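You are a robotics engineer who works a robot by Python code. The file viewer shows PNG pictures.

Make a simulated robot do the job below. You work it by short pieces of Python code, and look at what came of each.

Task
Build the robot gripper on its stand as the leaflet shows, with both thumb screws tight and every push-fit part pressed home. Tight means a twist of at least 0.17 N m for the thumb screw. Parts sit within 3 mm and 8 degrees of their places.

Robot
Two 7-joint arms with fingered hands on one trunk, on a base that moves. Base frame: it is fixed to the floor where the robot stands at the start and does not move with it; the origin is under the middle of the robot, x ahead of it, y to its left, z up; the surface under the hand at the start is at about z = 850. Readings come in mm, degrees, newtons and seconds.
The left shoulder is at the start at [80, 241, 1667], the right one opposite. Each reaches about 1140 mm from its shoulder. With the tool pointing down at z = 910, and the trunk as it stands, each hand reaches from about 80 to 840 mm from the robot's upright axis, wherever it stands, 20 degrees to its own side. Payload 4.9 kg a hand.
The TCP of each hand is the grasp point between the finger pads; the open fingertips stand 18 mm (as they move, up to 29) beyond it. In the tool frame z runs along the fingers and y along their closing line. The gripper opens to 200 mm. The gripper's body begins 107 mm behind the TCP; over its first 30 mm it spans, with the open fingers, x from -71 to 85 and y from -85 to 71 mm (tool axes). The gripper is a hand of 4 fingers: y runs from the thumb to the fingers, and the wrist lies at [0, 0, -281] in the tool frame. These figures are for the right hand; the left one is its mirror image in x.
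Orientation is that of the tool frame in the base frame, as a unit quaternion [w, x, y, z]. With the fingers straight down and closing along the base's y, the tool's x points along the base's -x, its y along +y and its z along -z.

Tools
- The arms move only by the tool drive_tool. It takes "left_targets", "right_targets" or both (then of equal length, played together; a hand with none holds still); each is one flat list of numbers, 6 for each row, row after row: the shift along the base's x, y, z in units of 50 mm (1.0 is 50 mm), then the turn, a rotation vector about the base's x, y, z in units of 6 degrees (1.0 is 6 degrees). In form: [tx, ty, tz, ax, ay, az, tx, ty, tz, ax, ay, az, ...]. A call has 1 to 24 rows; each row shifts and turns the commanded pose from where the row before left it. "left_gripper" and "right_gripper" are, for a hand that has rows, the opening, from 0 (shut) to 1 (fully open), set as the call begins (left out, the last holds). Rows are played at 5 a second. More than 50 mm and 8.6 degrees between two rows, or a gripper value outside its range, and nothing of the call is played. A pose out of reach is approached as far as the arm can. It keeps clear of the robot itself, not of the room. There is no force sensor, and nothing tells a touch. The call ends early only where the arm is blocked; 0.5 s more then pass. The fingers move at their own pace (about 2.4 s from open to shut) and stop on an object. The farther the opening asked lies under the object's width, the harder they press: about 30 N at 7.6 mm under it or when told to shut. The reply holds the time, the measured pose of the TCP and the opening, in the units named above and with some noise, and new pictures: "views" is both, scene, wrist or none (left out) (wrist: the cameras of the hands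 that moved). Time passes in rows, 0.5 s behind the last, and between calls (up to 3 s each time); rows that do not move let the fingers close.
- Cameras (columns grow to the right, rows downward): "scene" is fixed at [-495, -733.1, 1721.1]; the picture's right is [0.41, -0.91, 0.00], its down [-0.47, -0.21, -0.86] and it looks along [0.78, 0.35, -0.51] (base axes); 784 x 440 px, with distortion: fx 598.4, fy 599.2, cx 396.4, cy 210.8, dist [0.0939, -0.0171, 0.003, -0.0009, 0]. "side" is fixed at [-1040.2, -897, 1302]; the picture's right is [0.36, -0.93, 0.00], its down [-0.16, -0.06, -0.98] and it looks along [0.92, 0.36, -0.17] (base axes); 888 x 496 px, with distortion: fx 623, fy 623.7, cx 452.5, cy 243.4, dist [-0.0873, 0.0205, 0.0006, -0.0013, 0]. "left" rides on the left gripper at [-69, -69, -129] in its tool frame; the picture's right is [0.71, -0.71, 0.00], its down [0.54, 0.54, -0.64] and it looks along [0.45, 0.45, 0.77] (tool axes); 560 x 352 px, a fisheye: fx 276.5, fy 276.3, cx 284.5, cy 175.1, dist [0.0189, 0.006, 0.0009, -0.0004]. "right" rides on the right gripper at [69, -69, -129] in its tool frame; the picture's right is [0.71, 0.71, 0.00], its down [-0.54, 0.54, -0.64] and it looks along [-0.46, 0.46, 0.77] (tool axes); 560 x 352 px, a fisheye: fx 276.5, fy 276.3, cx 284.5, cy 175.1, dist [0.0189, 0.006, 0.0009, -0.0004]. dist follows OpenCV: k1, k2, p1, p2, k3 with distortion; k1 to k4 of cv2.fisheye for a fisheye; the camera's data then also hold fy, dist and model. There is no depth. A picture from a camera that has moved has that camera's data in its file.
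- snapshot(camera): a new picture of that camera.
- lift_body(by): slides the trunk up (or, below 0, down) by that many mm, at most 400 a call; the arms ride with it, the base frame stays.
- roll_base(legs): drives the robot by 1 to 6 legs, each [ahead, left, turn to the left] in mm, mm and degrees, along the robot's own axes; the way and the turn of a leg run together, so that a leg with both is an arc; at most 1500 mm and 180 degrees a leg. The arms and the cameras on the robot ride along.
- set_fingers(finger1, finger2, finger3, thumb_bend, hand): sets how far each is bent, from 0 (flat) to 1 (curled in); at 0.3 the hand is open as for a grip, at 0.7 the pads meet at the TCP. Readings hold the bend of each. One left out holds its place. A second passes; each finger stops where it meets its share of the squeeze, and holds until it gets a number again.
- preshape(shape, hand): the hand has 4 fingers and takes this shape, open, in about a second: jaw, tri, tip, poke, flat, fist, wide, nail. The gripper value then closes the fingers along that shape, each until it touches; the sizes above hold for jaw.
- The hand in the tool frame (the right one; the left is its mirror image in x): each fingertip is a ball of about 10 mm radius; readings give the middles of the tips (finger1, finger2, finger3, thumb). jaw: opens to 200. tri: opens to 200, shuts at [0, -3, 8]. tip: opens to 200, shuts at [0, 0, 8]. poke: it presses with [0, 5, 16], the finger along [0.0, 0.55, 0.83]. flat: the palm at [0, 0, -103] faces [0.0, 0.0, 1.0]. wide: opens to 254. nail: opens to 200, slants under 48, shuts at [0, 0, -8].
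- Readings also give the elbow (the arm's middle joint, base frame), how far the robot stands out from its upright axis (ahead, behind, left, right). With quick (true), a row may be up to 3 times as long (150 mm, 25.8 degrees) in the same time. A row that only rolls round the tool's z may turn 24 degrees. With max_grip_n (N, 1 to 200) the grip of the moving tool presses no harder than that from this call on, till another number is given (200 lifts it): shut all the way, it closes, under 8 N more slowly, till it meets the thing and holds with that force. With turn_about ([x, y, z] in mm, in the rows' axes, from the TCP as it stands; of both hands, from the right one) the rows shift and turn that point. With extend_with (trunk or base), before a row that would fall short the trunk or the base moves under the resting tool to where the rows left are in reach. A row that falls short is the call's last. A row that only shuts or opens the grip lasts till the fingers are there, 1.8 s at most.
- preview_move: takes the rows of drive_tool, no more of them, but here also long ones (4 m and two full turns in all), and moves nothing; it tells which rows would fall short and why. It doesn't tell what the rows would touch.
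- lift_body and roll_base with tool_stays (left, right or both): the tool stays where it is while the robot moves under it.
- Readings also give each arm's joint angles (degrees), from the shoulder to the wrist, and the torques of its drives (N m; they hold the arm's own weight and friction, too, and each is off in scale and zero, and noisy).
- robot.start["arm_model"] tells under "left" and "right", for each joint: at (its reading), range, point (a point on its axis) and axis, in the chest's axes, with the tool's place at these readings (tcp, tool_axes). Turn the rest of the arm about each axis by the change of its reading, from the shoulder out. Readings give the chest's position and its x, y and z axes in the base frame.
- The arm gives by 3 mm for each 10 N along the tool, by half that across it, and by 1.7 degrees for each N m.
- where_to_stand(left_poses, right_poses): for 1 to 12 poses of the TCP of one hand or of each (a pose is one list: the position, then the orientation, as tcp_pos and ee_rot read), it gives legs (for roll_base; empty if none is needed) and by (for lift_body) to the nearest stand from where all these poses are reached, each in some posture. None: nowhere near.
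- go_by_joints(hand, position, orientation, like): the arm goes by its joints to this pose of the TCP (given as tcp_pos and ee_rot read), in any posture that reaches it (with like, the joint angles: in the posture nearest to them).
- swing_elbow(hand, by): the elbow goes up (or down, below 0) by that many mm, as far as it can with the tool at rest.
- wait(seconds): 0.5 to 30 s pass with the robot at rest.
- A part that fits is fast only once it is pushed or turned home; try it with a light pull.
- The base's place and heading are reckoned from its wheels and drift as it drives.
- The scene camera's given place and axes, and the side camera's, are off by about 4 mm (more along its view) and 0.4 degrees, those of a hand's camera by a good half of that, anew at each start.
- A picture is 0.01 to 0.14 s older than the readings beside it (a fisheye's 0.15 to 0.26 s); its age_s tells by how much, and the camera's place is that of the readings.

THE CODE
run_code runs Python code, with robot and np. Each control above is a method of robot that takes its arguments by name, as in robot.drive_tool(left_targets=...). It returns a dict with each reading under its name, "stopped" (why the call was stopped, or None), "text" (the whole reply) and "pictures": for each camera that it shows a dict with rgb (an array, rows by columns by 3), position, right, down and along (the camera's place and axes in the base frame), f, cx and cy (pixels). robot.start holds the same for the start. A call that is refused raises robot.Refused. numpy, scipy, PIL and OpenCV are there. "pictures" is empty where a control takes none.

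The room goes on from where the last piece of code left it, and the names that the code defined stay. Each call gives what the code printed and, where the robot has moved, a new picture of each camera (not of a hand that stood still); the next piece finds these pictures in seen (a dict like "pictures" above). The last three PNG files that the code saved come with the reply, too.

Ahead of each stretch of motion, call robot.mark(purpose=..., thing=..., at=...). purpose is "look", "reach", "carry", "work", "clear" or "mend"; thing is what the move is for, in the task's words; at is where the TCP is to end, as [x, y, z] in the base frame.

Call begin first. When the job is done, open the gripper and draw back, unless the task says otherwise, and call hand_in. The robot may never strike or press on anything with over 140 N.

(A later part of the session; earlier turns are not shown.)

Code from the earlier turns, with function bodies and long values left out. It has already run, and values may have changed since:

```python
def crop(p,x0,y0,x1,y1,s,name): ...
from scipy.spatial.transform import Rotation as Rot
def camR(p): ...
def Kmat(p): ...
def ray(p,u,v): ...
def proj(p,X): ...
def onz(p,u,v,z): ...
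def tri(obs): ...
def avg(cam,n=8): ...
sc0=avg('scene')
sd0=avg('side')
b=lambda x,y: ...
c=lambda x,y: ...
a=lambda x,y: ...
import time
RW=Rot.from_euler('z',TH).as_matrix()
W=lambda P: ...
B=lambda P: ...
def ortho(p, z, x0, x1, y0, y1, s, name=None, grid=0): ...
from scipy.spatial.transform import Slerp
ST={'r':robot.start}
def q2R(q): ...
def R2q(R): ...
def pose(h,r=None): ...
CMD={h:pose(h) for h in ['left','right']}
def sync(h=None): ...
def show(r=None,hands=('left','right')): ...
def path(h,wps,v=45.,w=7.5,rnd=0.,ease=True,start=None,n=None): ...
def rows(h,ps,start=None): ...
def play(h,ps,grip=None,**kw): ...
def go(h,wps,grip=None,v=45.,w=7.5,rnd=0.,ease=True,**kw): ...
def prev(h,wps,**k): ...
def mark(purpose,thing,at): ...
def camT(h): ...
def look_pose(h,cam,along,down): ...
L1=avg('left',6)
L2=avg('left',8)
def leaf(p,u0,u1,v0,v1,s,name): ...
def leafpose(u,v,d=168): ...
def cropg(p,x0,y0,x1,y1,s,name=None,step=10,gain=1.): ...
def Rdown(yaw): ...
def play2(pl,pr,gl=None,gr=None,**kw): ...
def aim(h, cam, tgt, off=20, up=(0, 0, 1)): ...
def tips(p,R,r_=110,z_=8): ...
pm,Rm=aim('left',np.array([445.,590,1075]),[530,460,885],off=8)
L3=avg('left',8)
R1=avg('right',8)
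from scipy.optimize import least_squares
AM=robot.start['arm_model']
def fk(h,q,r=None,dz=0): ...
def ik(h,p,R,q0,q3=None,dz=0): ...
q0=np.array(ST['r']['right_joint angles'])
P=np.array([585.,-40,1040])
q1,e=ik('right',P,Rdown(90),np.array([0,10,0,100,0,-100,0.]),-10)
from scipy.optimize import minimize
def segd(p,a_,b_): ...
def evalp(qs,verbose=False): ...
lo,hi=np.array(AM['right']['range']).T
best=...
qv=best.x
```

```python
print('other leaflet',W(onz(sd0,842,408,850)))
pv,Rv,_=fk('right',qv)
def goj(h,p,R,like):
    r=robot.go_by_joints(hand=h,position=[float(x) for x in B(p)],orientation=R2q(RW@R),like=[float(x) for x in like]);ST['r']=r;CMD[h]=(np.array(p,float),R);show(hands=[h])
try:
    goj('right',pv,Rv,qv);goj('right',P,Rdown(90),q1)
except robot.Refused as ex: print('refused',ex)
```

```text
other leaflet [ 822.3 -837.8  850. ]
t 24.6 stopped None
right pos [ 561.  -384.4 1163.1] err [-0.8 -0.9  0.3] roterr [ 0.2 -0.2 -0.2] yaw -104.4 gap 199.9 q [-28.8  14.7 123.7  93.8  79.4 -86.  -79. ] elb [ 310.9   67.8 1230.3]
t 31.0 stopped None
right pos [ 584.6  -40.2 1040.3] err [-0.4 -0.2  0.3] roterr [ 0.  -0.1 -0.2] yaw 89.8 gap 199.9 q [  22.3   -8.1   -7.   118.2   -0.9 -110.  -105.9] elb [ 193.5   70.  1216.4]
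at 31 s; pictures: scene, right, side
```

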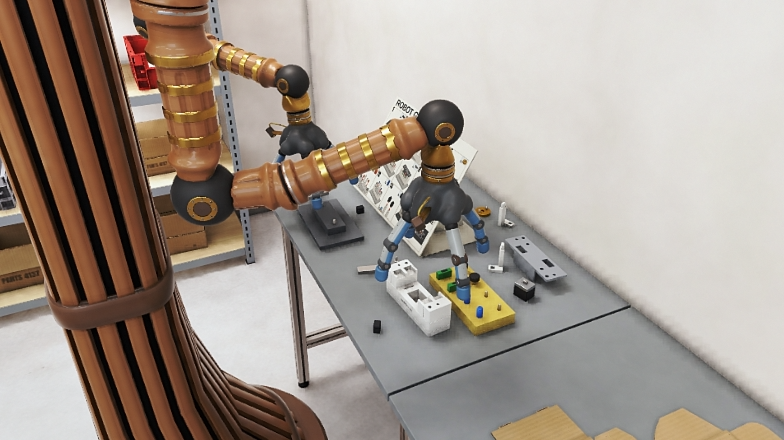

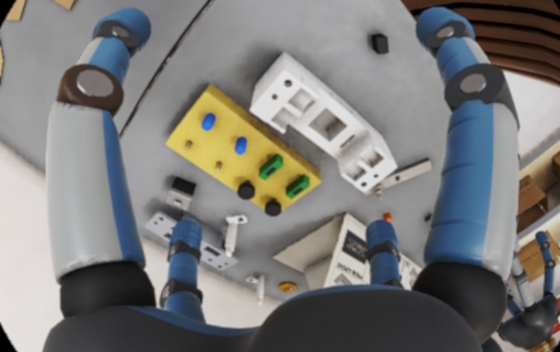

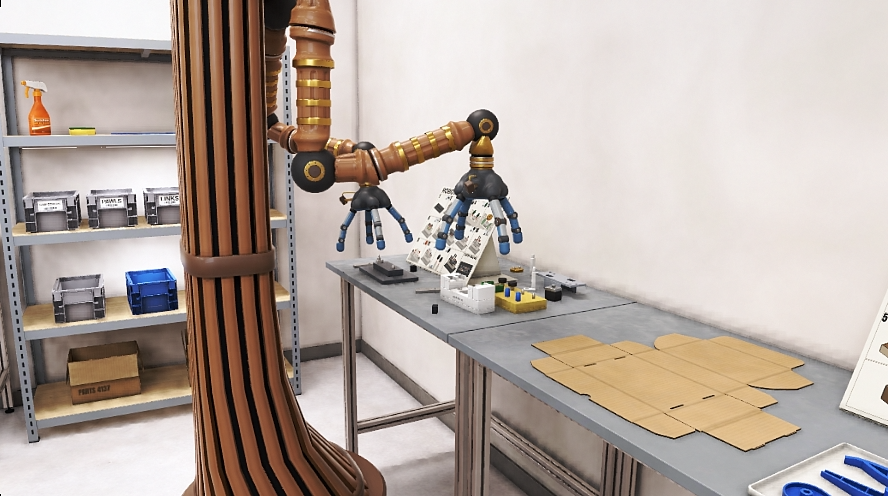

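```python
R2=avg('right',8)
ps=[robot.snapshot(camera='right') for _ in range(5)];print(ps[0].keys());print([q['pictures']['right']['position'] for q in ps])
po,Ro=aim('left',np.array([412.,790,945]),[530,455,900],off=26)
pl=path('left',[((pm+po)/2+[0,0,25],Slerp([0,1],Rot.from_matrix([Rm,Ro]))(.5).as_matrix()),(po,Ro)],rnd=2);print([int(tips(*x)[:,2].min()) for x in pl])
mark('reach','housing',[595,15,880])
play2(pl,path('right',[([595,15,960],Rdown(90))]));show()
L4=avg('left',8);R3=avg('right',8)
cropg(L4,170,0,400,140,6,'a.png',10);cropg(R3,130,0,450,240,4,'b.png',20);
```

```text
dict_keys(['stopped', 'text', 'taken', 'pictures'])
[array([ 325.5, -417.1, 1168.5]), array([ 325.5, -417.1, 1168.5]), array([ 325.5, -417.1, 1168.5]), array([ 325.5, -417.1, 1168.5]), array([ 325.5, -417.1, 1168.5])]
[939, 939, 938, 937, 933, 929, 923, 917, 913, 912]
t 33.8 stopped None
left pos [466.  640.4 989.3] err [ 1.6 -2.4  1. ] roterr [-0.2  0.2 -0.1] yaw -140.9 gap 199.8 q [ -52.6  -47.1   48.5   84.8  117.7  -71.  -164. ] elb [  58.6  805.  1339.1]
right pos [595.5  16.3 960.8] err [0.5 1.3 0.8] roterr [ 0.  -0.1 -0.2] yaw 89.8 gap 199.9 q [ 19.1  -9.8 -11.2 108.5  -1.8 -98.7 -98.6] elb [ 181.4   75.1 1219. ]
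at 34 s; pictures: scene, right, left, side, a.png, b.png
```

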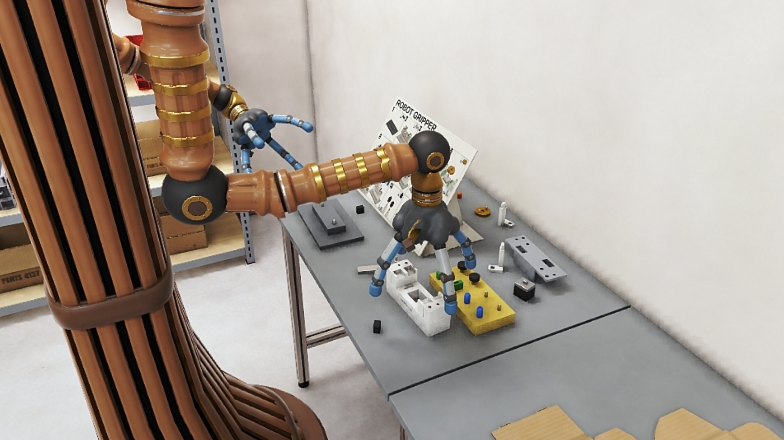

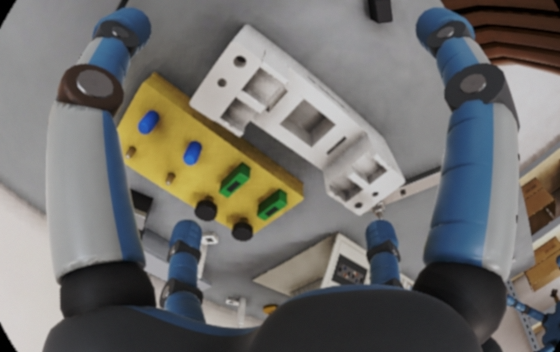

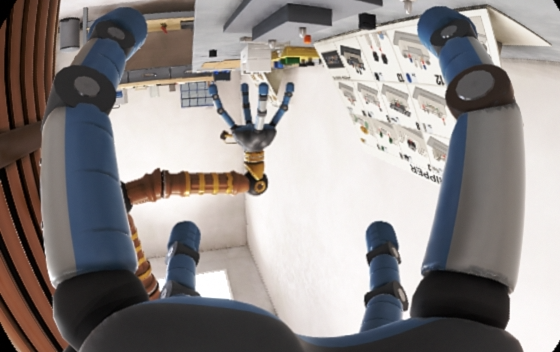

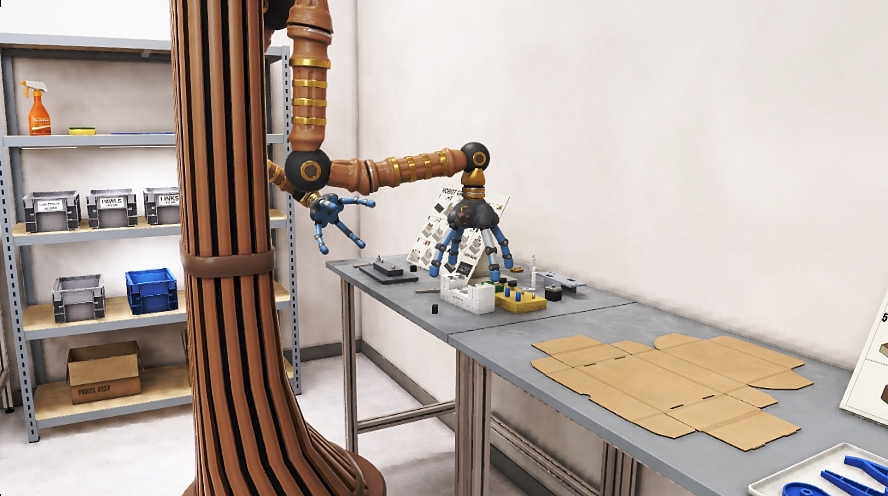

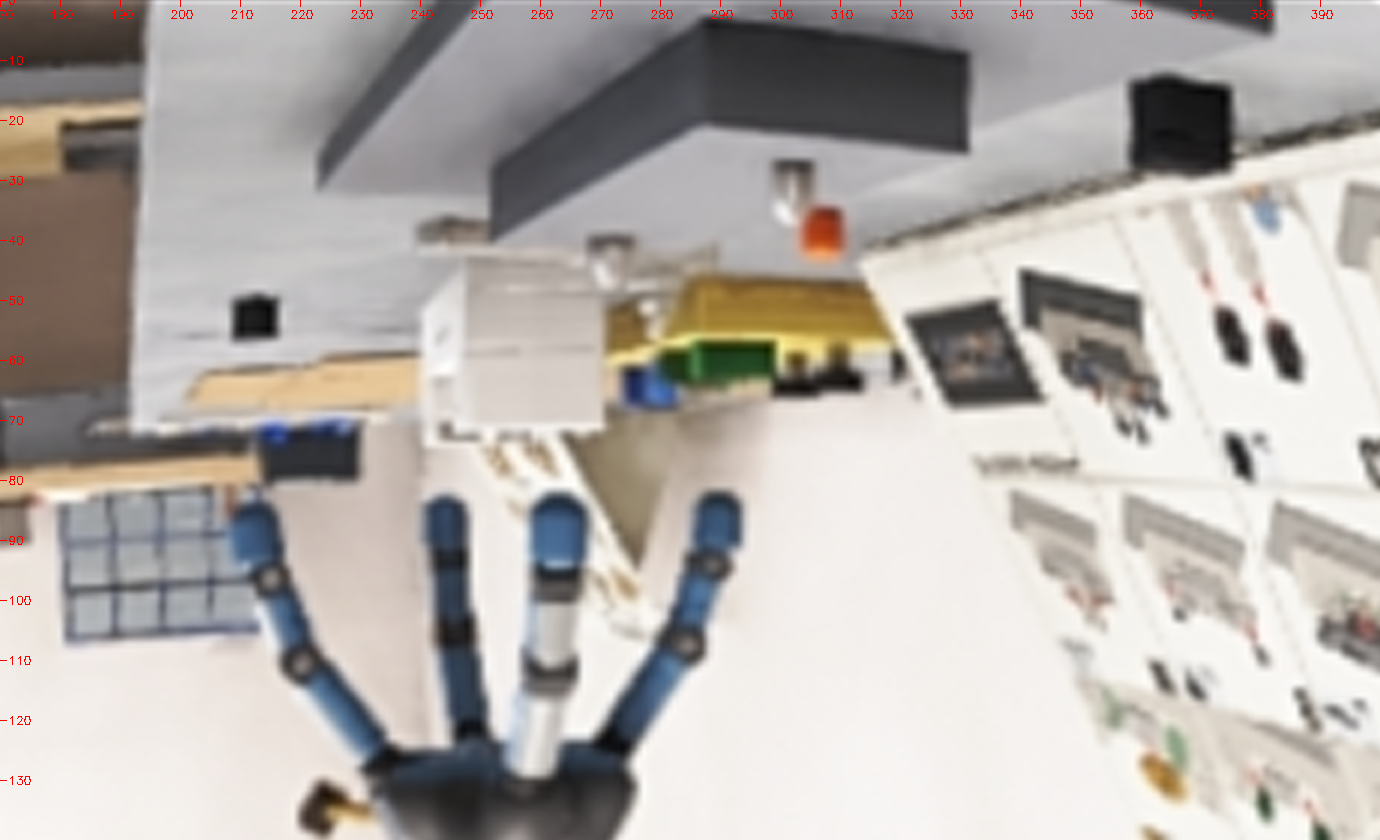

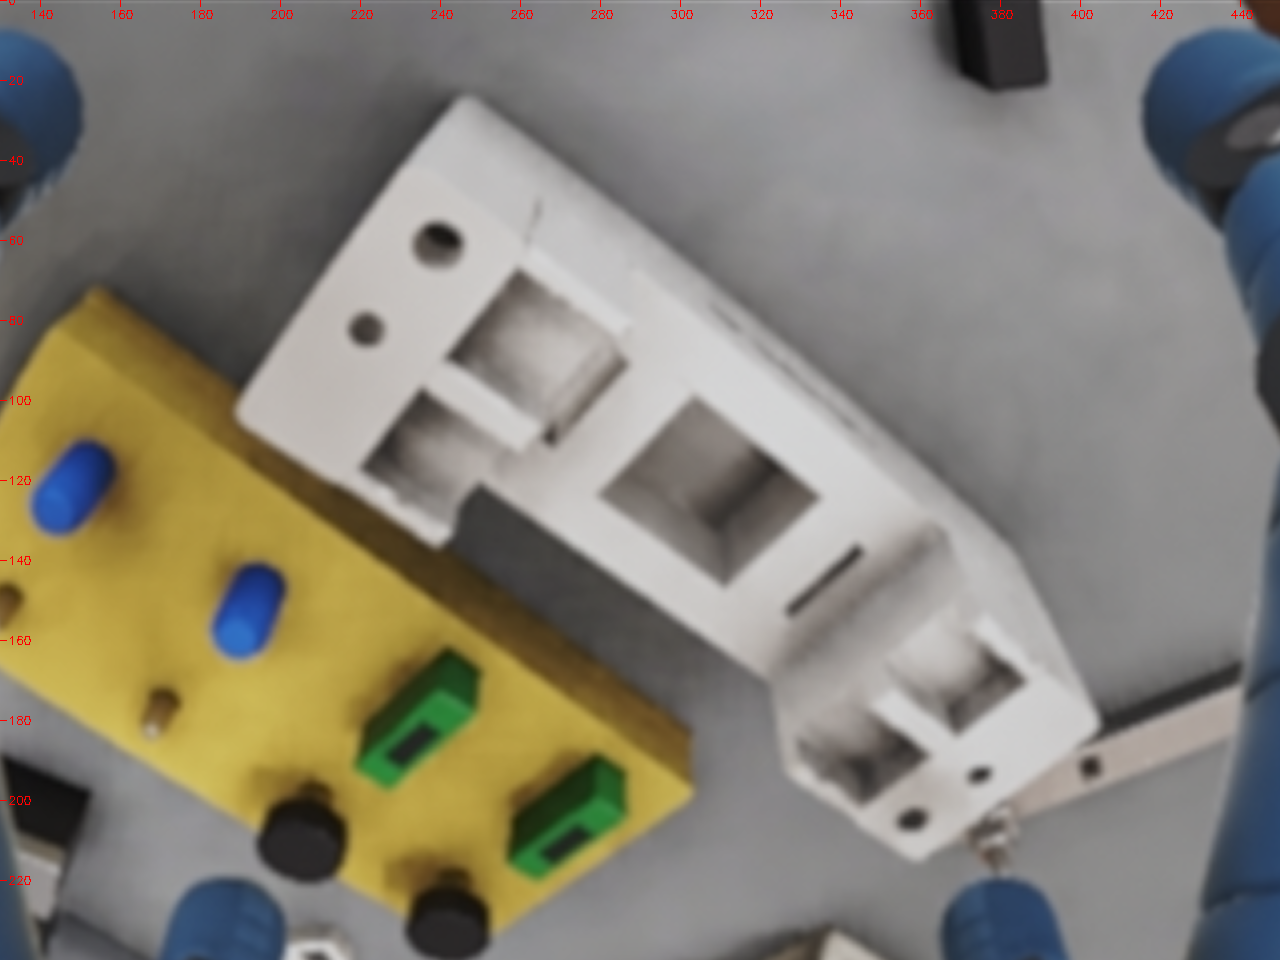

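```python
def cc(x0,y0,s): return lambda x,y:(x0+x/s,y0+y/s)
r3=cc(130,0,4);r1=cc(110,40,4);l3=cc(110,0,4);l4=cc(170,0,6)
for n,o in [('dFR',[(R3,*r3(438,245)),(R1,*r1(964,342))]),('sR',[(R3,*r3(366,330)),(R1,*r1(910,386))]),('sL',[(R3,*r3(980,775)),(R1,*r1(1214,643))]),('dBL',[(R3,*r3(912,820)),(R1,*r1(1171,673))]),
 ('pFR',[(R3,*r3(695,396)),(R1,*r1(1062,409))]),('pFL',[(R3,*r3(821,496)),(R1,*r1(1125,467))]),('pBL',[(R3,*r3(725,586)),(R1,*r1(1057,521))]),('pBR',[(R3,*r3(597,496)),(R1,*r1(995,468))]),
 ('topBR',[(R3,*r3(232,410)),(R1,*r1(812,432))]),('topBL',[(R3,*r3(918,864)),(R1,*r1(1166,701))]),('topFL',[(R3,*r3(1103,725)),(R1,*r1(1292,608))]),('botFR',[(R3,*r3(465,90)),(R1,*r1(915,196))]),
 ('tray FL top',[(R3,*r3(694,793)),(R1,*r1(1005,655))]),('tray FR top',[(R3,*r3(50,327)),(R1,*r1(620,340))]),
 ('blk top FL',[(L3,*l3(803,272)),(L4,*l4(705,125))]),('blk top BL',[(L3,*l3(993,401)),(L4,*l4(970,154))]),('blk top FR',[(L3,*l3(465,682)),(L4,*l4(491,242))]),('plate FR',[(L3,*l3(302,668)),(L4,*l4(318,191))]),
 ('pegL tip',[(L3,*l3(844,441)),(L4,*l4(793,222))]),('pegR tip',[(L3,*l3(575,722)),(L4,*l4(610,288))]),('blk bot FL',[(L3,*l3(795,232)),(L4,*l4(706,18))]),('or1',[(L3,*l3(676,935)),(L4,*l4(822,233))]),('blk2',[(L3,*l3(1070,607)),(L4,*l4(1181,124))])]:
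    X,e=tri(o);print(n,W(X),e)
for n,s1 in [('dFR',b(639,548)),('sR',b(671,537)),('sL',b(515,380)),('dBL',b(544,372))]: print(n,W(onz(sc0,*s1,910)))
rs=[robot.wait(seconds=0.5) for _ in range(1)];print(rs[0]['right_tcp_pos'],ST['r']['right_tcp_pos'],rs[0]['left_tcp_pos'],ST['r']['left_tcp_pos'],rs[0]['right_ee_rot'],ST['r']['right_ee_rot'],rs[0]['right_fingertips'],rs[0]['right_joint torques'],ST['r']['right_joint torques'])
```

```text
dFR [582.9 -38.6 915.3] [0.45, 0.3]
sR [602.4 -37.9 915.2] [0.17, 0.13]
sL [590.1 129.9 908. ] [0.2, 0.11]
dBL [608.3 125.4 912.9] [0.24, 0.13]
pFR [581.4  22.6 882.6] [0.13, 0.11]
pFL [578.8  60.9 878.8] [0.15, 0.12]
pBL [609.9  64.  878.3] [0.2, 0.1]
pBR [610.4  23.5 886.1] [0.32, 0.18]
topBR [630.2 -46.8 916.8] [0.89, 0.61]
topBL [619.4 146.7 906.4] [0.42, 0.26]
topFL [560.2 142.2 904.2] [0.46, 0.29]
botFR [574.5 -51.7 850. ] [0.88, 0.62]
tray FL top [665.5 114.4 870.2] [0.31, 0.19]
tray FR top [665.  -89.5 876.3] [0.04, 0.02]
blk top FL [507.9 524.  881.3] [0.9, 0.67]
blk top BL [557.4 523.7 881.5] [0.97, 0.74]
blk top FR [503.8 384.8 880.9] [0.75, 0.51]
plate FR [467.  341.  860.2] [0.45, 0.31]
pegL tip [532.4 503.2 893.3] [0.98, 0.69]
pegR tip [528.9 400.8 893.9] [0.85, 0.57]
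blk bot FL [507.8 524.1 862.4] [0.57, 0.45]
or1 [641.  270.9 854.9] [0.72, 0.53]
blk2 [635.2 479.8 857. ] [1.46, 1.21]
dFR [576.9 -35.5 910. ]
sR [596.2 -35.  910. ]
sL [583.5 125.3 910. ]
dBL [602. 125. 910.]
[466.9, -370.4, 960.8] [466.7, -370.3, 960.8] [768.5, 190.9, 989.2] [768.6, 191.0, 989.3] [0.001, 0.344, 0.939, 0.0] [0.001, 0.344, 0.939, 0.0] [[108.4, 0.5, 8.2], [0.3, 109.9, 8.1], [-109.3, -0.3, 8.5], [0.0, -110.3, 7.9]] [0.49, 10.4, 1.94, 7.57, -0.38, -0.1, -0.23] [0.36, 11.07, 1.72, 7.4, -0.38, -0.14, -0.24]
at 34 s; pictures: scene, side
```

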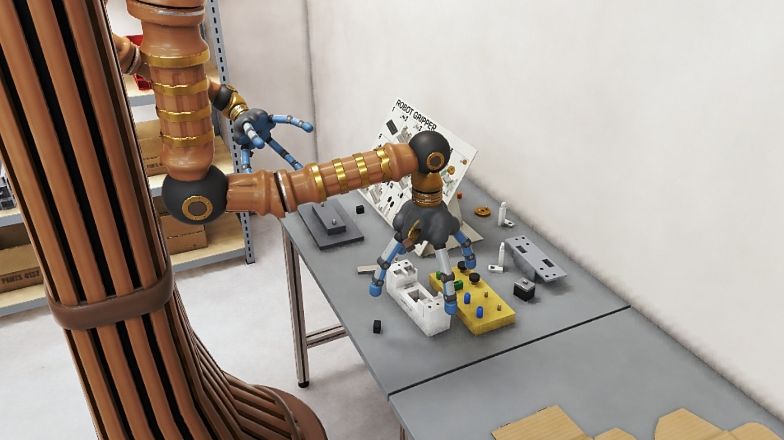

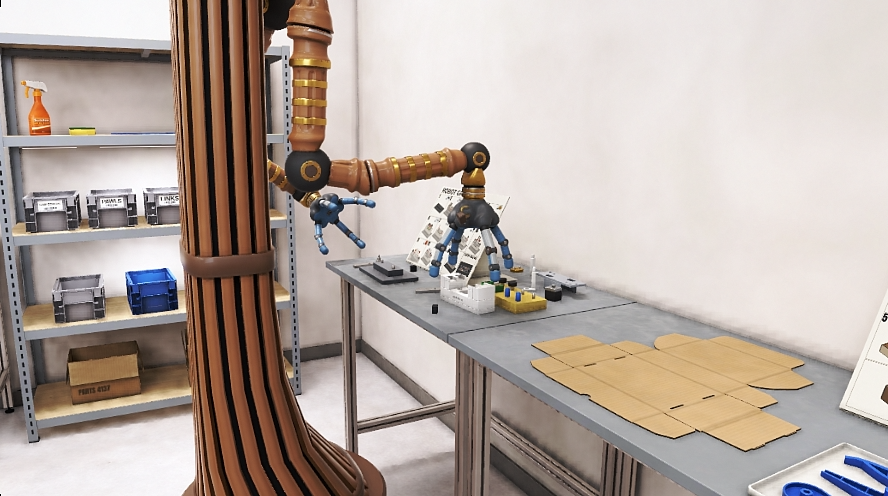

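```python
src=r'''
import numpy as np, cv2
from scipy.spatial.transform import Rotation as Rot
from scipy.optimize import least_squares
from scipy.ndimage import map_coordinates
from PIL import Image
PAR={}   # all named parameters
SIG={}   # prior (mean, sigma)
def setp(**k): PAR.update({a:float(b) for a,b in k.items()})
def P6(P,n): return np.array([P.get(n+'.%d'%i,0.) for i in range(6)])
def set6(n,v):
    for i,x in enumerate(v): PAR[n+'.%d'%i]=float(x)
def n6(n,idx=range(6)): return [n+'.%d'%i for i in idx]
def rv(d): return Rot.from_rotvec(np.radians(d)).as_matrix()
def T6(v): # x y z yaw tiltx tilty
    return np.array(v[:3],float), rv([v[4],v[5],0])@rv([0,0,v[3]])
def campose(V,P=None):
    P=P or PAR;c=P6(P,'cam_'+V['cam']);d=P6(P,'v_'+V['id'])
    return V['p']+V['R']@c[:3]+d[:3], rv(d[3:])@V['R']@rv(c[3:])
def pj(V,X,P=None):
    p,R=campose(V,P);c=(np.asarray(X,float)-p)@R;k=V['dist']
    if V['model']=='fisheye':
        r=np.maximum(np.hypot(c[...,0],c[...,1]),1e-9);t=np.arctan2(r,c[...,2]);td=t*(1+k[0]*t**2+k[1]*t**4+k[2]*t**6+k[3]*t**8)
        x=c[...,0]/r*td;y=c[...,1]/r*td
    else:
        a=c[...,0]/c[...,2];b=c[...,1]/c[...,2];r2=a*a+b*b;s=1+k[0]*r2+k[1]*r2**2+k[4]*r2**3
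        x=a*s+2*k[2]*a*b+k[3]*(r2+2*a*a);y=b*s+k[2]*(r2+2*b*b)+2*k[3]*a*b
    return np.stack([x*V['f']+V['cx'],y*V['fy']+V['cy']],-1)
def vray(V,u,v):
    p,R=campose(V)
    if V['model']=='fisheye':
        x=(u-V['cx'])/V['f'];y=(v-V['cy'])/V['fy'];td=max(np.hypot(x,y),1e-9);t=td;k=V['dist']
        for _ in range(10): t=td/(1+k[0]*t**2+k[1]*t**4+k[2]*t**6+k[3]*t**8)
        d=np.array([x/td*np.sin(t),y/td*np.sin(t),np.cos(t)])
    else:
        n=cv2.undistortPoints(np.array([[[u,v]]],float),np.array([[V['f'],0,V['cx']],[0,V['fy'],V['cy']],[0,0,1.]]),np.array(V['dist']))[0,0];d=np.array([n[0],n[1],1])
    d=R@d;return p,d/np.linalg.norm(d)
def vz(V,u,v,z):
    p,d=vray(V,u,v);return p+d*(z-p[2])/d[2]
def vtri(*obs):
    A=np.zeros((3,3));b=np.zeros(3)
    for V,u,v in obs:
        p,d=vray(V,u,v);M=np.eye(3)-np.outer(d,d);A+=M;b+=M@p
    X=np.linalg.solve(A,b);return X,[round(float(np.linalg.norm(pj(V,X)-[u,v])),1) for V,u,v in obs]
class G:
    # geometry in a part's own frame: edges and occluders
    def __init__(s): s.E=[];s.box=[];s.cyl=[]
    def line(s,A,B,n=6,m=.12): s.E.append(('l',np.array(A,float),np.array(B,float),n,m))
    def rect(s,x0,x1,y0,y1,z,n=5,m=.15):
        c=[(x0,y0,z),(x1,y0,z),(x1,y1,z),(x0,y1,z)]
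        for i in range(4): s.line(c[i],c[(i+1)%4],n,m)
    def circ(s,x,y,z,r,n=12): s.E.append(('c',np.array([x,y,z],float),r,n))
    def sil(s,x,y,z0,z1,r,n=4,r1=None): s.E.append(('s',np.array([x,y,z0],float),np.array([x,y,z1],float),r,n,r if r1 is None else r1))
    def solid(s,x0,x1,y0,y1,z0,z1): s.box.append(np.array([[x0,y0,z0],[x1,y1,z1]],float))
    def block(s,x0,x1,y0,y1,z0,z1,n=5,nv=3,bottom=True,m=.15):
        s.solid(x0,x1,y0,y1,z0,z1);s.rect(x0,x1,y0,y1,z1,n,m)
        if bottom: s.rect(x0,x1,y0,y1,z0,n,m)
        if nv:
            for x in (x0,x1):
                for y in (y0,y1): s.line((x,y,z0),(x,y,z1),nv,.2)
    def cylinder(s,x,y,z0,z1,r,n=12,top=True,bottom=True,ns=3):
        s.cyl.append((x,y,z0,z1,r))
        if ns: s.sil(x,y,z0,z1,r,ns)
        if top: s.circ(x,y,z1,r,n)
        if bottom: s.circ(x,y,z0,r,n)
    def samples(s,c,dense=1):
        X=[];T=[]
        for e in s.E:
            if e[0]=='l':
                _,A,B,n,m=e
                if dense>1:m=0
                t=np.linspace(m,1-m,n*dense)[:,None];X.append(A+(B-A)*t);T.append(np.tile((B-A)/np.linalg.norm(B-A),(len(t),1)))
            elif e[0]=='c':
                _,C,r,n=e;t=np.arange(n*dense)*2*np.pi/(n*dense);X.append(C+r*np.c_[np.cos(t),np.sin(t),0*t]);T.append(np.c_[-np.sin(t),np.cos(t),0*t])
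            else:
                _,A,B,r,n,r1=e;d=(c-A)[:2];d=d/np.linalg.norm(d);q=np.array([-d[1],d[0],0]);t=np.linspace(.2 if dense==1 else 0,.8 if dense==1 else 1,n*dense)[:,None]
                for sg in (1,-1):
                    a,b=A+sg*r*q,B+sg*r1*q;X.append(a+(b-a)*t);T.append(np.tile((b-a)/np.linalg.norm(b-a),(len(t),1)))
        return (np.vstack(X),np.vstack(T)) if X else (np.zeros((0,3)),np.zeros((0,3)))
    def hides(s,c,X,e=.25):
        D=c-X;D=np.where(np.abs(D)<1e-9,1e-9,D);h=np.zeros(len(X),bool)
        for b in s.box:
            t0=(b[0]+e-X)/D;t1=(b[1]-e-X)/D;a=np.minimum(t0,t1).max(1);z=np.maximum(t0,t1).min(1);h|=(z>np.maximum(a,0))&(a<1)
        for x,y,z0,z1,r in s.cyl:
            o=X[:,:2]-[x,y];A=(D[:,:2]**2).sum(1);Bq=(o*D[:,:2]).sum(1);C=(o**2).sum(1)-(r-e)**2;q=Bq*Bq-A*C;sq=np.sqrt(np.maximum(q,0))
            t0=(z0+e-X[:,2])/D[:,2];t1=(z1-e-X[:,2])/D[:,2]
            a=np.maximum((-Bq-sq)/A,np.minimum(t0,t1));z=np.minimum((-Bq+sq)/A,np.maximum(t0,t1));h|=(q>0)&(z>np.maximum(a,0))&(a<1)
        return h
def caps_hide(caps,c,X,grow=1.0):
    h=np.zeros(len(X),bool);D=c-X;L=np.linalg.norm(D,axis=1);D=D/L[:,None]
    for A,B,r in caps:
        for t in np.linspace(0,1,max(2,int(np.linalg.norm(B-A)/4))):
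            o=A+(B-A)*t-X;s=(o*D).sum(1);h|=(s>-2)&(s<L)&(np.linalg.norm(o-s[:,None]*D,axis=1)<r+grow)
    return h
def handcaps(p,R,tp):
    out=[]
    for t,d in zip(np.array(tp,float),[None]*4):
        d=np.array([t[0],t[1],0.]);r=np.linalg.norm(d);d=d/max(r,1e-6)
        b=np.array([55.,-112]);j=np.array([r,t[2]-25]);v=j-b;L=min(np.linalg.norm(v),109.9);u=v/np.linalg.norm(v)
        a=(69**2-41**2+L*L)/(2*L);m=b+u*a+np.array([u[1],-u[0]])*np.sqrt(max(69**2-a*a,0))
        f=lambda q:p+R@(d*q[0]+np.array([0,0,q[1]]))
        out+=[(f(b),f(m),12.),(f(m),f(j),11.5),(f(j),f([r,t[2]-1]),11.5)]
    return out
def item_pts(it,V,P,dense=1):
    g=it[0](P);t,R=it[1](P,V);c=(campose(V,P)[0]-t)@R;X,T=g.samples(c,dense);return X@R.T+t,T@R.T
def visible(V,X,items,grow=1.):
    c=campose(V)[0];h=caps_hide(V['caps'],c,X,grow)
    for it in items:
        t,R=it[1](PAR,V);h|=it[0](PAR).hides((c-t)@R,(X-t)@R)
    uv=pj(V,X);H,Wd=V['rgb'].shape[:2];h|=(uv[:,0]<4)|(uv[:,0]>Wd-5)|(uv[:,1]<3)|(uv[:,1]>H-5)
    if V['cam'] in('left','right'): h|=uv[:,1]>283
    return ~h
def search(V,uv,tn,rad,thr):
    nr=np.c_[-tn[:,1],tn[:,0]];s=np.arange(-rad-1,rad+1.01,.25);im=V.setdefault('f32',V['rgb'].astype(np.float32))
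    pr=0
    for a in (-.8,0,.8):
        q=(uv[:,None]+s[None,:,None]*nr[:,None]+a*tn[:,None]).astype(np.float32)
        pr=pr+np.stack([map_coordinates(V.setdefault('sp%d'%k,__import__('scipy.ndimage').ndimage.spline_filter(im[...,k],3)),[q[...,1],q[...,0]],order=3,prefilter=False,mode='nearest') for k in range(3)],-1)/3
    g=np.sqrt(((pr[:,4:]-pr[:,:-4])**2).mean(-1));s=s[2:-2];off=np.zeros(len(uv));st=np.zeros(len(uv))
    pk=(g[:,1:-1]>=g[:,:-2])&(g[:,1:-1]>g[:,2:]);sc=np.where(pk,g[:,1:-1],0)*np.exp(-.5*(s[1:-1]/(rad*.7))**2)
    for i in range(len(uv)):
        k=sc[i].argmax()
        if sc[i,k]>0:
            a,b,c=g[i,k:k+3];off[i]=s[k+1]+.25*.5*(a-c)/(a-2*b+c-1e-9);st[i]=b
    return uv+off[:,None]*nr,nr,np.where(st>thr,np.minimum(st/20.,1.),0)
def collect(scenes,rad,thr=4):
    obs=[]
    for sc in scenes:
        V,items=sc[:2];occ=list(items)+list(sc[2] if len(sc)>2 else [])
        for it in items:
            X,T=item_pts(it,V,PAR);m=visible(V,X,occ)
            if not m.any(): continue
            uv=pj(V,X[m]);tn=pj(V,X[m]+.2*T[m])-uv;tn/=np.linalg.norm(tn,axis=1)[:,None]+1e-12
            q,nr,w=search(V,uv,tn,rad,thr);k=w>0
            if k.any(): obs.append((V,it,np.where(m)[0][k],q[k],nr[k],w[k]*V.get('w',1.)))
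    return obs
def solve(obs,free,extra=None,verbose=False,fs=.35):
    x0=np.array([PAR.get(n,0.) for n in free])
    def res(x,rob=True):
        P=dict(PAR);P.update(zip(free,x));o=[]
        for V,it,idx,q,nr,w in obs:
            d=((pj(V,item_pts(it,V,P)[0][idx],P)-q)*nr).sum(1)
            o.append(np.sign(d)*fs*np.sqrt(np.log1p((d/fs)**2))*np.sqrt(w)/.4 if rob else d)
        if not rob: return o
        if extra: o.append(np.atleast_1d(extra(P)))
        o.append(np.array([(P[n]-SIG[n][0])/SIG[n][1] if n in SIG else (P[n]-a)/30 for n,a in zip(free,x0)]))
        return np.concatenate(o)
    def jac(x):
        f=res(x);return np.array([(res(x+np.eye(len(x))[i]*1e-3)-f)/1e-3 for i in range(len(x))]).T
    s=least_squares(res,x0,jac=jac,max_nfev=15,xtol=1e-6,ftol=1e-4);PAR.update(zip(free,map(float,s.x)))
    if verbose:
        sd=np.sqrt(np.diag(np.linalg.inv(s.jac.T@s.jac)))
        print(' '.join('%s=%.2f(%.2f)'%(n,a,b) for n,a,b in zip(free,s.x,sd)))
        print(' '.join('%s:%d/%.2f'%(o[0]['id'],len(d),np.median(np.abs(d))) for o,d in zip(obs,res(s.x,False))))
def fit(scenes,free,rads=(4,2.5,1.5,1.2),extra=None,thr=4,verbose=True):
    for i,r in enumerate(rads): solve(collect(scenes,r,thr),free,extra,verbose and i==len(rads)-1,fs=max(.35,r/4))
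def over(V,items,c=None,half=(70,55),s=6,occ=(),gain=1.,dense=5,draw=True,rot=False,pts=()):
    if c is None: c=pj(V,items[0][1](PAR,V)[0])
    elif len(c)==3: c=pj(V,c)
    x0,y0=int(round(c[0]-half[0])),int(round(c[1]-half[1]));M=np.array([[s,0,-x0*s],[0,s,-y0*s]],float)
    im=cv2.warpAffine(V['rgb'],M,(int(2*half[0]*s),int(2*half[1]*s)),flags=cv2.INTER_CUBIC)
    if gain!=1: im=(255*(im/255.)**(1/gain)).astype(np.uint8)
    cols=[(255,0,0),(0,255,255),(255,0,255),(0,255,0),(255,160,0),(0,80,255)]
    for k,it in enumerate(items if draw else []):
        X,_=item_pts(it,V,PAR,dense);uv=(pj(V,X[visible(V,X,list(items)+list(occ),-1.)])-[x0,y0])*s
        for u,v in np.round(uv).astype(int):
            if 0<=u<im.shape[1]-1 and 0<=v<im.shape[0]-1: im[v:v+2,u:u+2]=cols[k%6]
    for X in pts:
        u,v=np.round((pj(V,X)-[x0,y0])*s).astype(int);cv2.drawMarker(im,(int(u),int(v)),(255,255,0),cv2.MARKER_CROSS,9,1)
    if rot: return np.ascontiguousarray(im[::-1,::-1])
    for x in range(int(np.ceil(x0/10)*10),int(x0+2*half[0]),10):
        cv2.line(im,(int((x-x0)*s),0),(int((x-x0)*s),5),(255,0,0),1)
        if s>=5 or x%20==0: cv2.putText(im,str(x),(int((x-x0)*s)-10,16),0,.36,(255,0,0),1)
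    for y in range(int(np.ceil(y0/10)*10),int(y0+2*half[1]),10):
        cv2.line(im,(0,int((y-y0)*s)),(5,int((y-y0)*s)),(255,0,0),1)
        if s>=5 or y%20==0: cv2.putText(im,str(y),(7,int((y-y0)*s)+4),0,.36,(255,0,0),1)
    return im
def save(name,*ims,cols=None):
    cols=cols or len(ims);rowsl=[ims[i:i+cols] for i in range(0,len(ims),cols)]
    H=[max(i.shape[0] for i in r) for r in rowsl];Wd=max(sum(i.shape[1]+3 for i in r) for r in rowsl);o=np.zeros((sum(H)+3*len(H),Wd,3),np.uint8);y=0
    for r,h in zip(rowsl,H):
        x=0
        for i in r: o[y:y+i.shape[0],x:x+i.shape[1]]=i;x+=i.shape[1]+3
        y+=h+3
    Image.fromarray(o).save(name)
def at(n): return lambda P,V:T6(P6(P,n))
def rel(base,n):
    def f(P,V):
        t,R=base(P,V);a,b=T6(P6(P,n) if isinstance(n,str) else n(P) if callable(n) else n);return t+R@a,R@b
    return f
FL=np.array([[0,1,0],[1,0,0],[0,0,-1.]])   # upright hand frame: x = tool y, y = tool x, z = up
def hand(h): return lambda P,V:(V['tool'][h][0],V['tool'][h][1]@FL)
'''
open('vis.py','w').write(src);exec(src)
VIEWS={}
OPEN=[[110,0,8],[0,110,8],[-110,0,8],[0,-110,8]]
def mkview(p,cam,id,tool=None,tp=None):
    V={k:p[k] for k in ['rgb','f','fy','cx','cy','dist','model']};V.update(cam=cam,id=id,p=W(p['position']),R=Rot.from_matrix(RW.T@camR(p)).as_matrix(),caps=[],tool=tool or {})
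    if tool is None and cam in('left','right'):
        t,Rt=camT(cam);R=V['R']@Rt.T;V['tool']={cam:(V['p']-R@t,R)}
    for h,(pp,R) in V['tool'].items(): V['caps']+=handcaps(pp,R,tp[h] if tp else OPEN)
    VIEWS[id]=V;return V
for n,p in dict(L1=L1,L2=L2,L3=L3,L4=L4).items(): mkview(p,'left',n)
for n,p in dict(R1=R1,R2=R2,R3=R3).items(): mkview(p,'right',n)
mkview(sc0,'scene','sc0');mkview(sd0,'side','sd0')
V=VIEWS
for n,xy,z in [('dFR',(438,245),910),('sR',(366,330),910),('sL',(980,775),910),('dBL',(912,820),910),('topBR',(232,410),910),('topBL',(918,864),910),('topFL',(1103,725),910),('gFR1',(519,268),910),('gFR2',(446,357),910),('gBR1',(423,388),910),('gBR2',(360,468),910),('midR',(520,452),910),('towBR',(440,549),910),('gFL1',(1027,682),910),('gFL2',(957,735),910),('gBL1',(930,755),910),('gBL2',(862,805),910),('midL',(872,706),910),
  ('pFR',(695,396),884),('pFL',(821,496),884),('pBL',(725,586),884),('pBR',(597,496),884),('slotL1',(860,549),884),('slotL2',(789,613),884),('recFL',(935,522),884),('recBL',(770,682),884),('botFR',(465,90),850),('botFL',(1015,547),850)]:
    print(n,vz(V['R3'],*r3(*xy),z))
```

```text
dFR [584.3 -38.2 910. ]
sR [604.5 -37.5 910. ]
sL [589.5 128.  910. ]
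dBL [609.8 128.6 910. ]
topBR [633.6 -46.7 910. ]
topBL [618.  143.2 910. ]
topFL [559.5 136.4 910. ]
gFR1 [578.1 -25.6 910. ]
gFR2 [598.9 -23.8 910. ]
gBR1 [606.2 -23.  910. ]
gBR2 [626.9 -21.3 910. ]
midR [603.9  -1.9 910. ]
towBR [630.2   1.  910. ]
gFL1 [566.3 111.7 910. ]
gFL2 [586.5 113.2 910. ]
gBL1 [594.5 113.8 910. ]
gBL2 [615.4 115.4 910. ]
midL [595.3  92.2 910. ]
pFR [580.9  22.1 884. ]
pFL [577.4  58.  884. ]
pBL [607.8  60.9 884. ]
pBR [611.5  24.4 884. ]
slotL1 [579.6  74.6 884. ]
slotL2 [602.3  76.9 884. ]
recFL [562.9  80.8 884. ]
recBL [618.6  89.4 884. ]
botFR [573.7 -51.8 850. ]
botFL [557.3 124.6 850. ]
at 34 s; pictures: none, as the robot has not moved
```

```python
def housing(P):
    g=G();w,l,h,f,rl=P['hw'],P['hl'],P['hh'],P['hf'],P['hrl'];g0,g1,gl,gz=P['hg0'],P['hg1'],P['hgl'],P['hgz']
    g.solid(-w,w,-l,l,0,f)
    for s in(1,-1):
        a_,b_=sorted([s*rl,s*l]);g.solid(-w,w,a_,b_,0,gz)
        a2,b2=sorted([s*gl,s*l]);g.solid(-w,w,a2,b2,0,h)
        for x0,x1 in[(-w,-g1),(-g0,g0),(g1,w)]: g.solid(x0,x1,a_,b_,0,h)
        g.line((-w,s*l,h),(w,s*l,h),6);g.line((-w,s*l,0),(w,s*l,0),6)
        g.line((s*w,-l,0),(s*w,l,0),14,.06);g.line((s*w,-rl,f),(s*w,rl,f),8)
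        for t_ in(1,-1):
            g.line((t_*w,s*rl,h),(t_*w,s*l,h),5)
            g.line((t_*g0,s*gl,h),(t_*g1,s*gl,h),3,.25)
            g.line((t_*g0,s*rl,h),(t_*g0,s*gl,h),3,.25);g.line((t_*g1,s*rl,h),(t_*g1,s*gl,h),3,.25)
            g.line((t_*w,s*rl,f),(t_*w,s*rl,h),3,.25)
        g.circ(0,s*P['hsy'],h,P['hsr'],10);g.circ(s*P['hdx'],s*P['hdy'],h,P['hdr'],10)
    g.rect(-P['hpw'],P['hpw'],-P['hpl'],P['hpl'],f,5)
    return g
setp(hw=29,hl=93,hh=60,hf=34,hrl=45,hg0=4,hg1=24.5,hgl=68,hgz=52,hsy=83,hsr=2.7,hdx=20,hdy=82,hdr=3.6,hpw=15.3,hpl=18)
set6('H0',[597,45,850,5.1,0,0])
def stand(P):
    g=G();g.block(-P['sw'],P['sw'],-P['sl'],P['sl'],0,P['sh'],10,0);g.block(-P['bw'],P['bw'],-P['bl'],P['bl'],P['sh'],P['bh'],8,3)
    g.sil(0,P['py'],P['bh'],P['bh']+8,P['pr1'],3);g.sil(0,-P['py'],P['bh'],P['bh']+8,P['pr2'],3)
    return g
setp(sw=60,sl=110,sh=10,bw=25,bl=70,bh=30,py=51,pr1=3.5,pr2=5)
set6('S',[530.8,452,851,-1.5,0,0])
def tray(P):
    g=G();g.block(-P['tw'],P['tw'],-P['tl'],P['tl'],0,P['th'],10,2);return g
setp(tw=52,tl=102,th=22);set6('T',[716,12,850,0,0,0])
iH0=(housing,at('H0'));iS=(stand,at('S'));iT=(tray,at('T'))
save('a.png',over(V['R3'],[iH0,iT],(280,130),(170,130),4))
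save('b.png',over(V['L3'],[iS],(300,110),(125,110),4),over(V['L4'],[iS],(300,30),(90,30),5),cols=1)
```

```text
at 34 s; pictures: a.png, b.png
```

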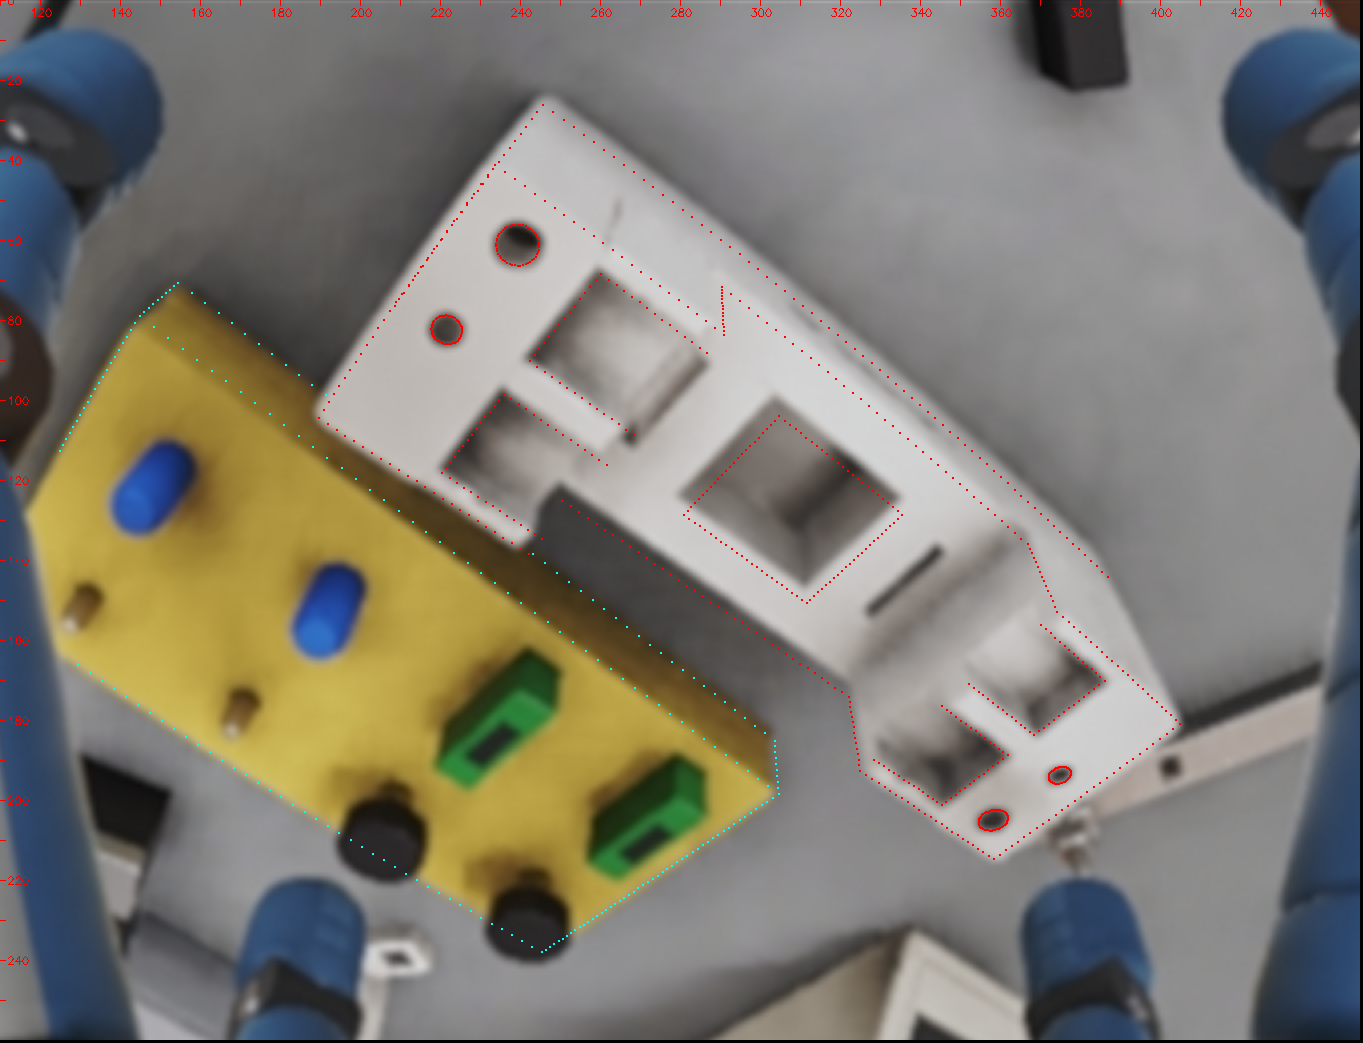

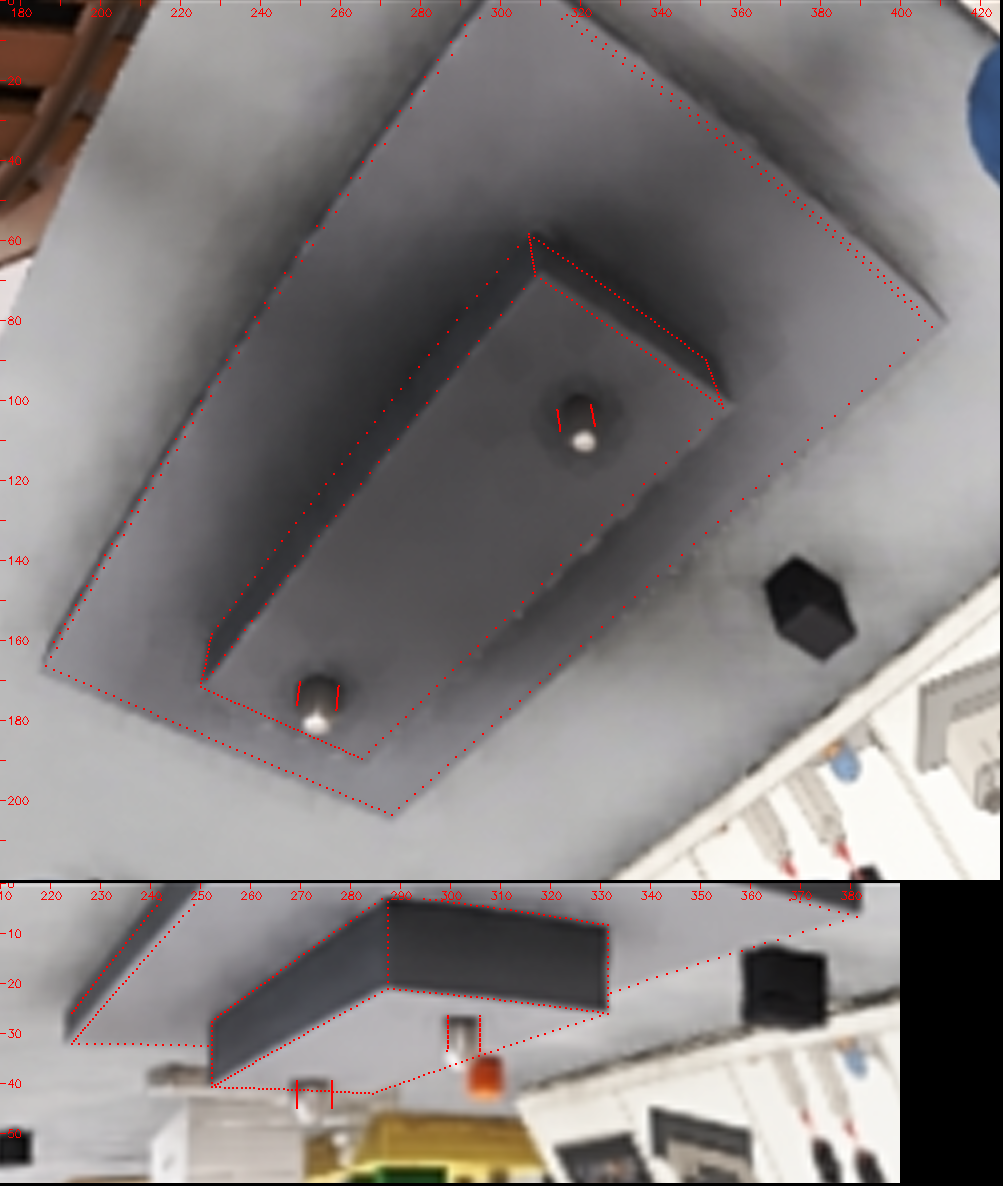

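```python
setp(hf=29.5,zt=850)
def on(n,dz=0): return lambda P,V:T6(P6(P,n)*[1,1,0,1,1,1]+[0,0,P['zt']+dz,0,0,0])
iH0=(housing,on('H0'));iS=(stand,on('S'));iT=(tray,on('T'))
for c_ in['left','right']:
    for i in range(6): SIG['cam_%s.%d'%(c_,i)]=(0,2. if i<3 else .25)
for c_ in['scene','side']:
    for i in range(6): SIG['cam_%s.%d'%(c_,i)]=(0,10. if i<3 else .7)
def vfree(ids,sp=.2,sr=.06):
    o=[]
    for k in ids:
        for i in range(6): SIG['v_%s.%d'%(k,i)]=(0,sp if i<3 else sr);o.append('v_%s.%d'%(k,i))
    return o
t0=time.time()
XYW=(0,1,3)
hd=['hw','hl','hh','hf','hrl','hg0','hg1','hgl','hsy','hsr','hdx','hdy','hdr','hpw','hpl'];sdm=['sw','sl','sh','bw','bl','bh','py','pr1','pr2'];td=['tw','tl','th']
sc=[(V['R3'],[iH0,iT]),(V['R2'],[iH0,iT]),(V['R1'],[iH0,iT]),(V['L3'],[iS]),(V['L4'],[iS,iH0])]
fit(sc,n6('H0',XYW)+n6('S',XYW)+n6('T',XYW)+hd+sdm+td+['zt'],rads=(4,2.5))
sc2=[(V['sc0'],[iH0,iT,iS]),(V['sd0'],[iH0,iT,iS])]
fit(sc2,n6('cam_scene')+n6('cam_side'),rads=(5,3,2))
fit(sc+sc2,n6('H0',XYW)+n6('S',XYW)+n6('T',XYW)+hd+sdm+td+['zt']+n6('cam_scene')+n6('cam_side')+n6('cam_left')+n6('cam_right'),rads=(2,1.5,1.2))
print(time.time()-t0)
save('a.png',over(V['R3'],[iH0,iT],(280,130),(140,120),4),over(V['sc0'],[iH0,iT,iS],(410,270),(120,75),4),cols=1)
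```

```text
H0.0=595.30(0.06) H0.1=41.83(0.11) H0.3=5.12(0.04) S.0=531.37(0.12) S.1=451.62(0.16) S.3=-1.35(0.08) T.0=715.52(0.29) T.1=11.12(0.20) T.3=0.85(0.11) hw=28.84(0.06) hl=91.80(0.13) hh=66.60(0.29) hf=33.78(0.33) hrl=45.88(0.47) hg0=3.50(0.13) hg1=23.79(0.13) hgl=66.66(0.12) hsy=80.20(0.13) hsr=2.64(0.08) hdx=19.30(0.12) hdy=79.25(0.13) hdr=3.49(0.08) hpw=15.35(0.11) hpl=18.40(0.11) sw=61.53(0.13) sl=113.13(0.16) sh=12.64(0.31) bw=25.49(0.15) bl=71.98(0.17) bh=32.60(0.30) py=50.34(0.39) pr1=3.39(0.25) pr2=6.46(0.19) tw=51.19(0.15) tl=100.85(0.17) th=24.84(0.37) zt=848.51(0.27)
R3:161/0.38 R3:39/0.30 R2:169/1.22 R2:64/0.78 R1:170/0.27 R1:65/0.33 L3:104/0.28 L4:86/0.46 L4:141/0.74
cam_scene.0=7.42(1.91) cam_scene.1=-6.90(2.00) cam_scene.2=-6.58(1.48) cam_scene.3=-0.15(0.08) cam_scene.4=-0.20(0.07) cam_scene.5=-1.15(0.07) cam_side.0=25.26(3.26) cam_side.1=17.40(2.69) cam_side.2=-11.87(3.79) cam_side.3=0.43(0.09) cam_side.4=-0.80(0.10) cam_side.5=-1.40(0.09)
sc0:171/0.27 sc0:62/0.17 sc0:128/0.25 sd0:154/0.39 sd0:48/0.51 sd0:123/0.16
H0.0=589.71(1.36) H0.1=41.24(1.20) H0.3=4.72(0.07) S.0=532.88(1.27) S.1=454.85(0.85) S.3=-1.64(0.12) T.0=706.80(1.43) T.1=10.29(1.23) T.3=0.43(0.12) hw=28.47(0.08) hl=91.02(0.15) hh=67.10(0.23) hf=34.10(0.25) hrl=45.62(0.38) hg0=3.61(0.10) hg1=23.61(0.11) hgl=66.36(0.13) hsy=79.87(0.15) hsr=2.49(0.08) hdx=18.96(0.13) hdy=78.56(0.15) hdr=3.37(0.08) hpw=15.11(0.11) hpl=18.29(0.12) sw=59.91(0.19) sl=109.91(0.37) sh=11.96(0.27) bw=24.80(0.12) bl=69.79(0.27) bh=31.41(0.30) py=49.64(0.34) pr1=3.48(0.18) pr2=6.24(0.17) tw=49.78(0.15) tl=100.05(0.17) th=24.78(0.29) zt=852.50(0.72) cam_scene.0=8.62(3.26) cam_scene.1=-1.34(2.77) cam_scene.2=8.44(2.64) cam_scene.3=0.12(0.10) cam_scene.4=-0.30(0.11) cam_scene.5=-0.10(0.10) cam_side.0=6.54(4.38) cam_side.1=6.23(3.61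) cam_side.2=-1.24(4.47) cam_side.3=0.16(0.11) cam_side.4=-0.28(0.13) cam_side.5=-0.86(0.12) cam_left.0=2.80(1.52) cam_left.1=-1.02(0.99) cam_left.2=4.32(0.59) cam_left.3=-0.18(0.06) cam_left.4=-0.07(0.11) cam_left.5=0.27(0.09) cam_right.0=-0.29(1.06) cam_right.1=0.76(1.30) cam_right.2=-2.74(1.02) cam_right.3=0.53(0.06) cam_right.4=0.80(0.05) cam_right.5=0.86(0.06)
R3:167/0.20 R3:38/0.52 R2:163/0.65 R2:64/0.44 R1:165/0.23 R1:62/0.23 L3:98/0.14 L4:87/0.20 L4:141/0.32 sc0:170/0.11 sc0:61/0.16 sc0:124/0.08 sd0:146/0.32 sd0:46/0.43 sd0:123/0.12
40.695003271102905
at 34 s; pictures: a.png
```

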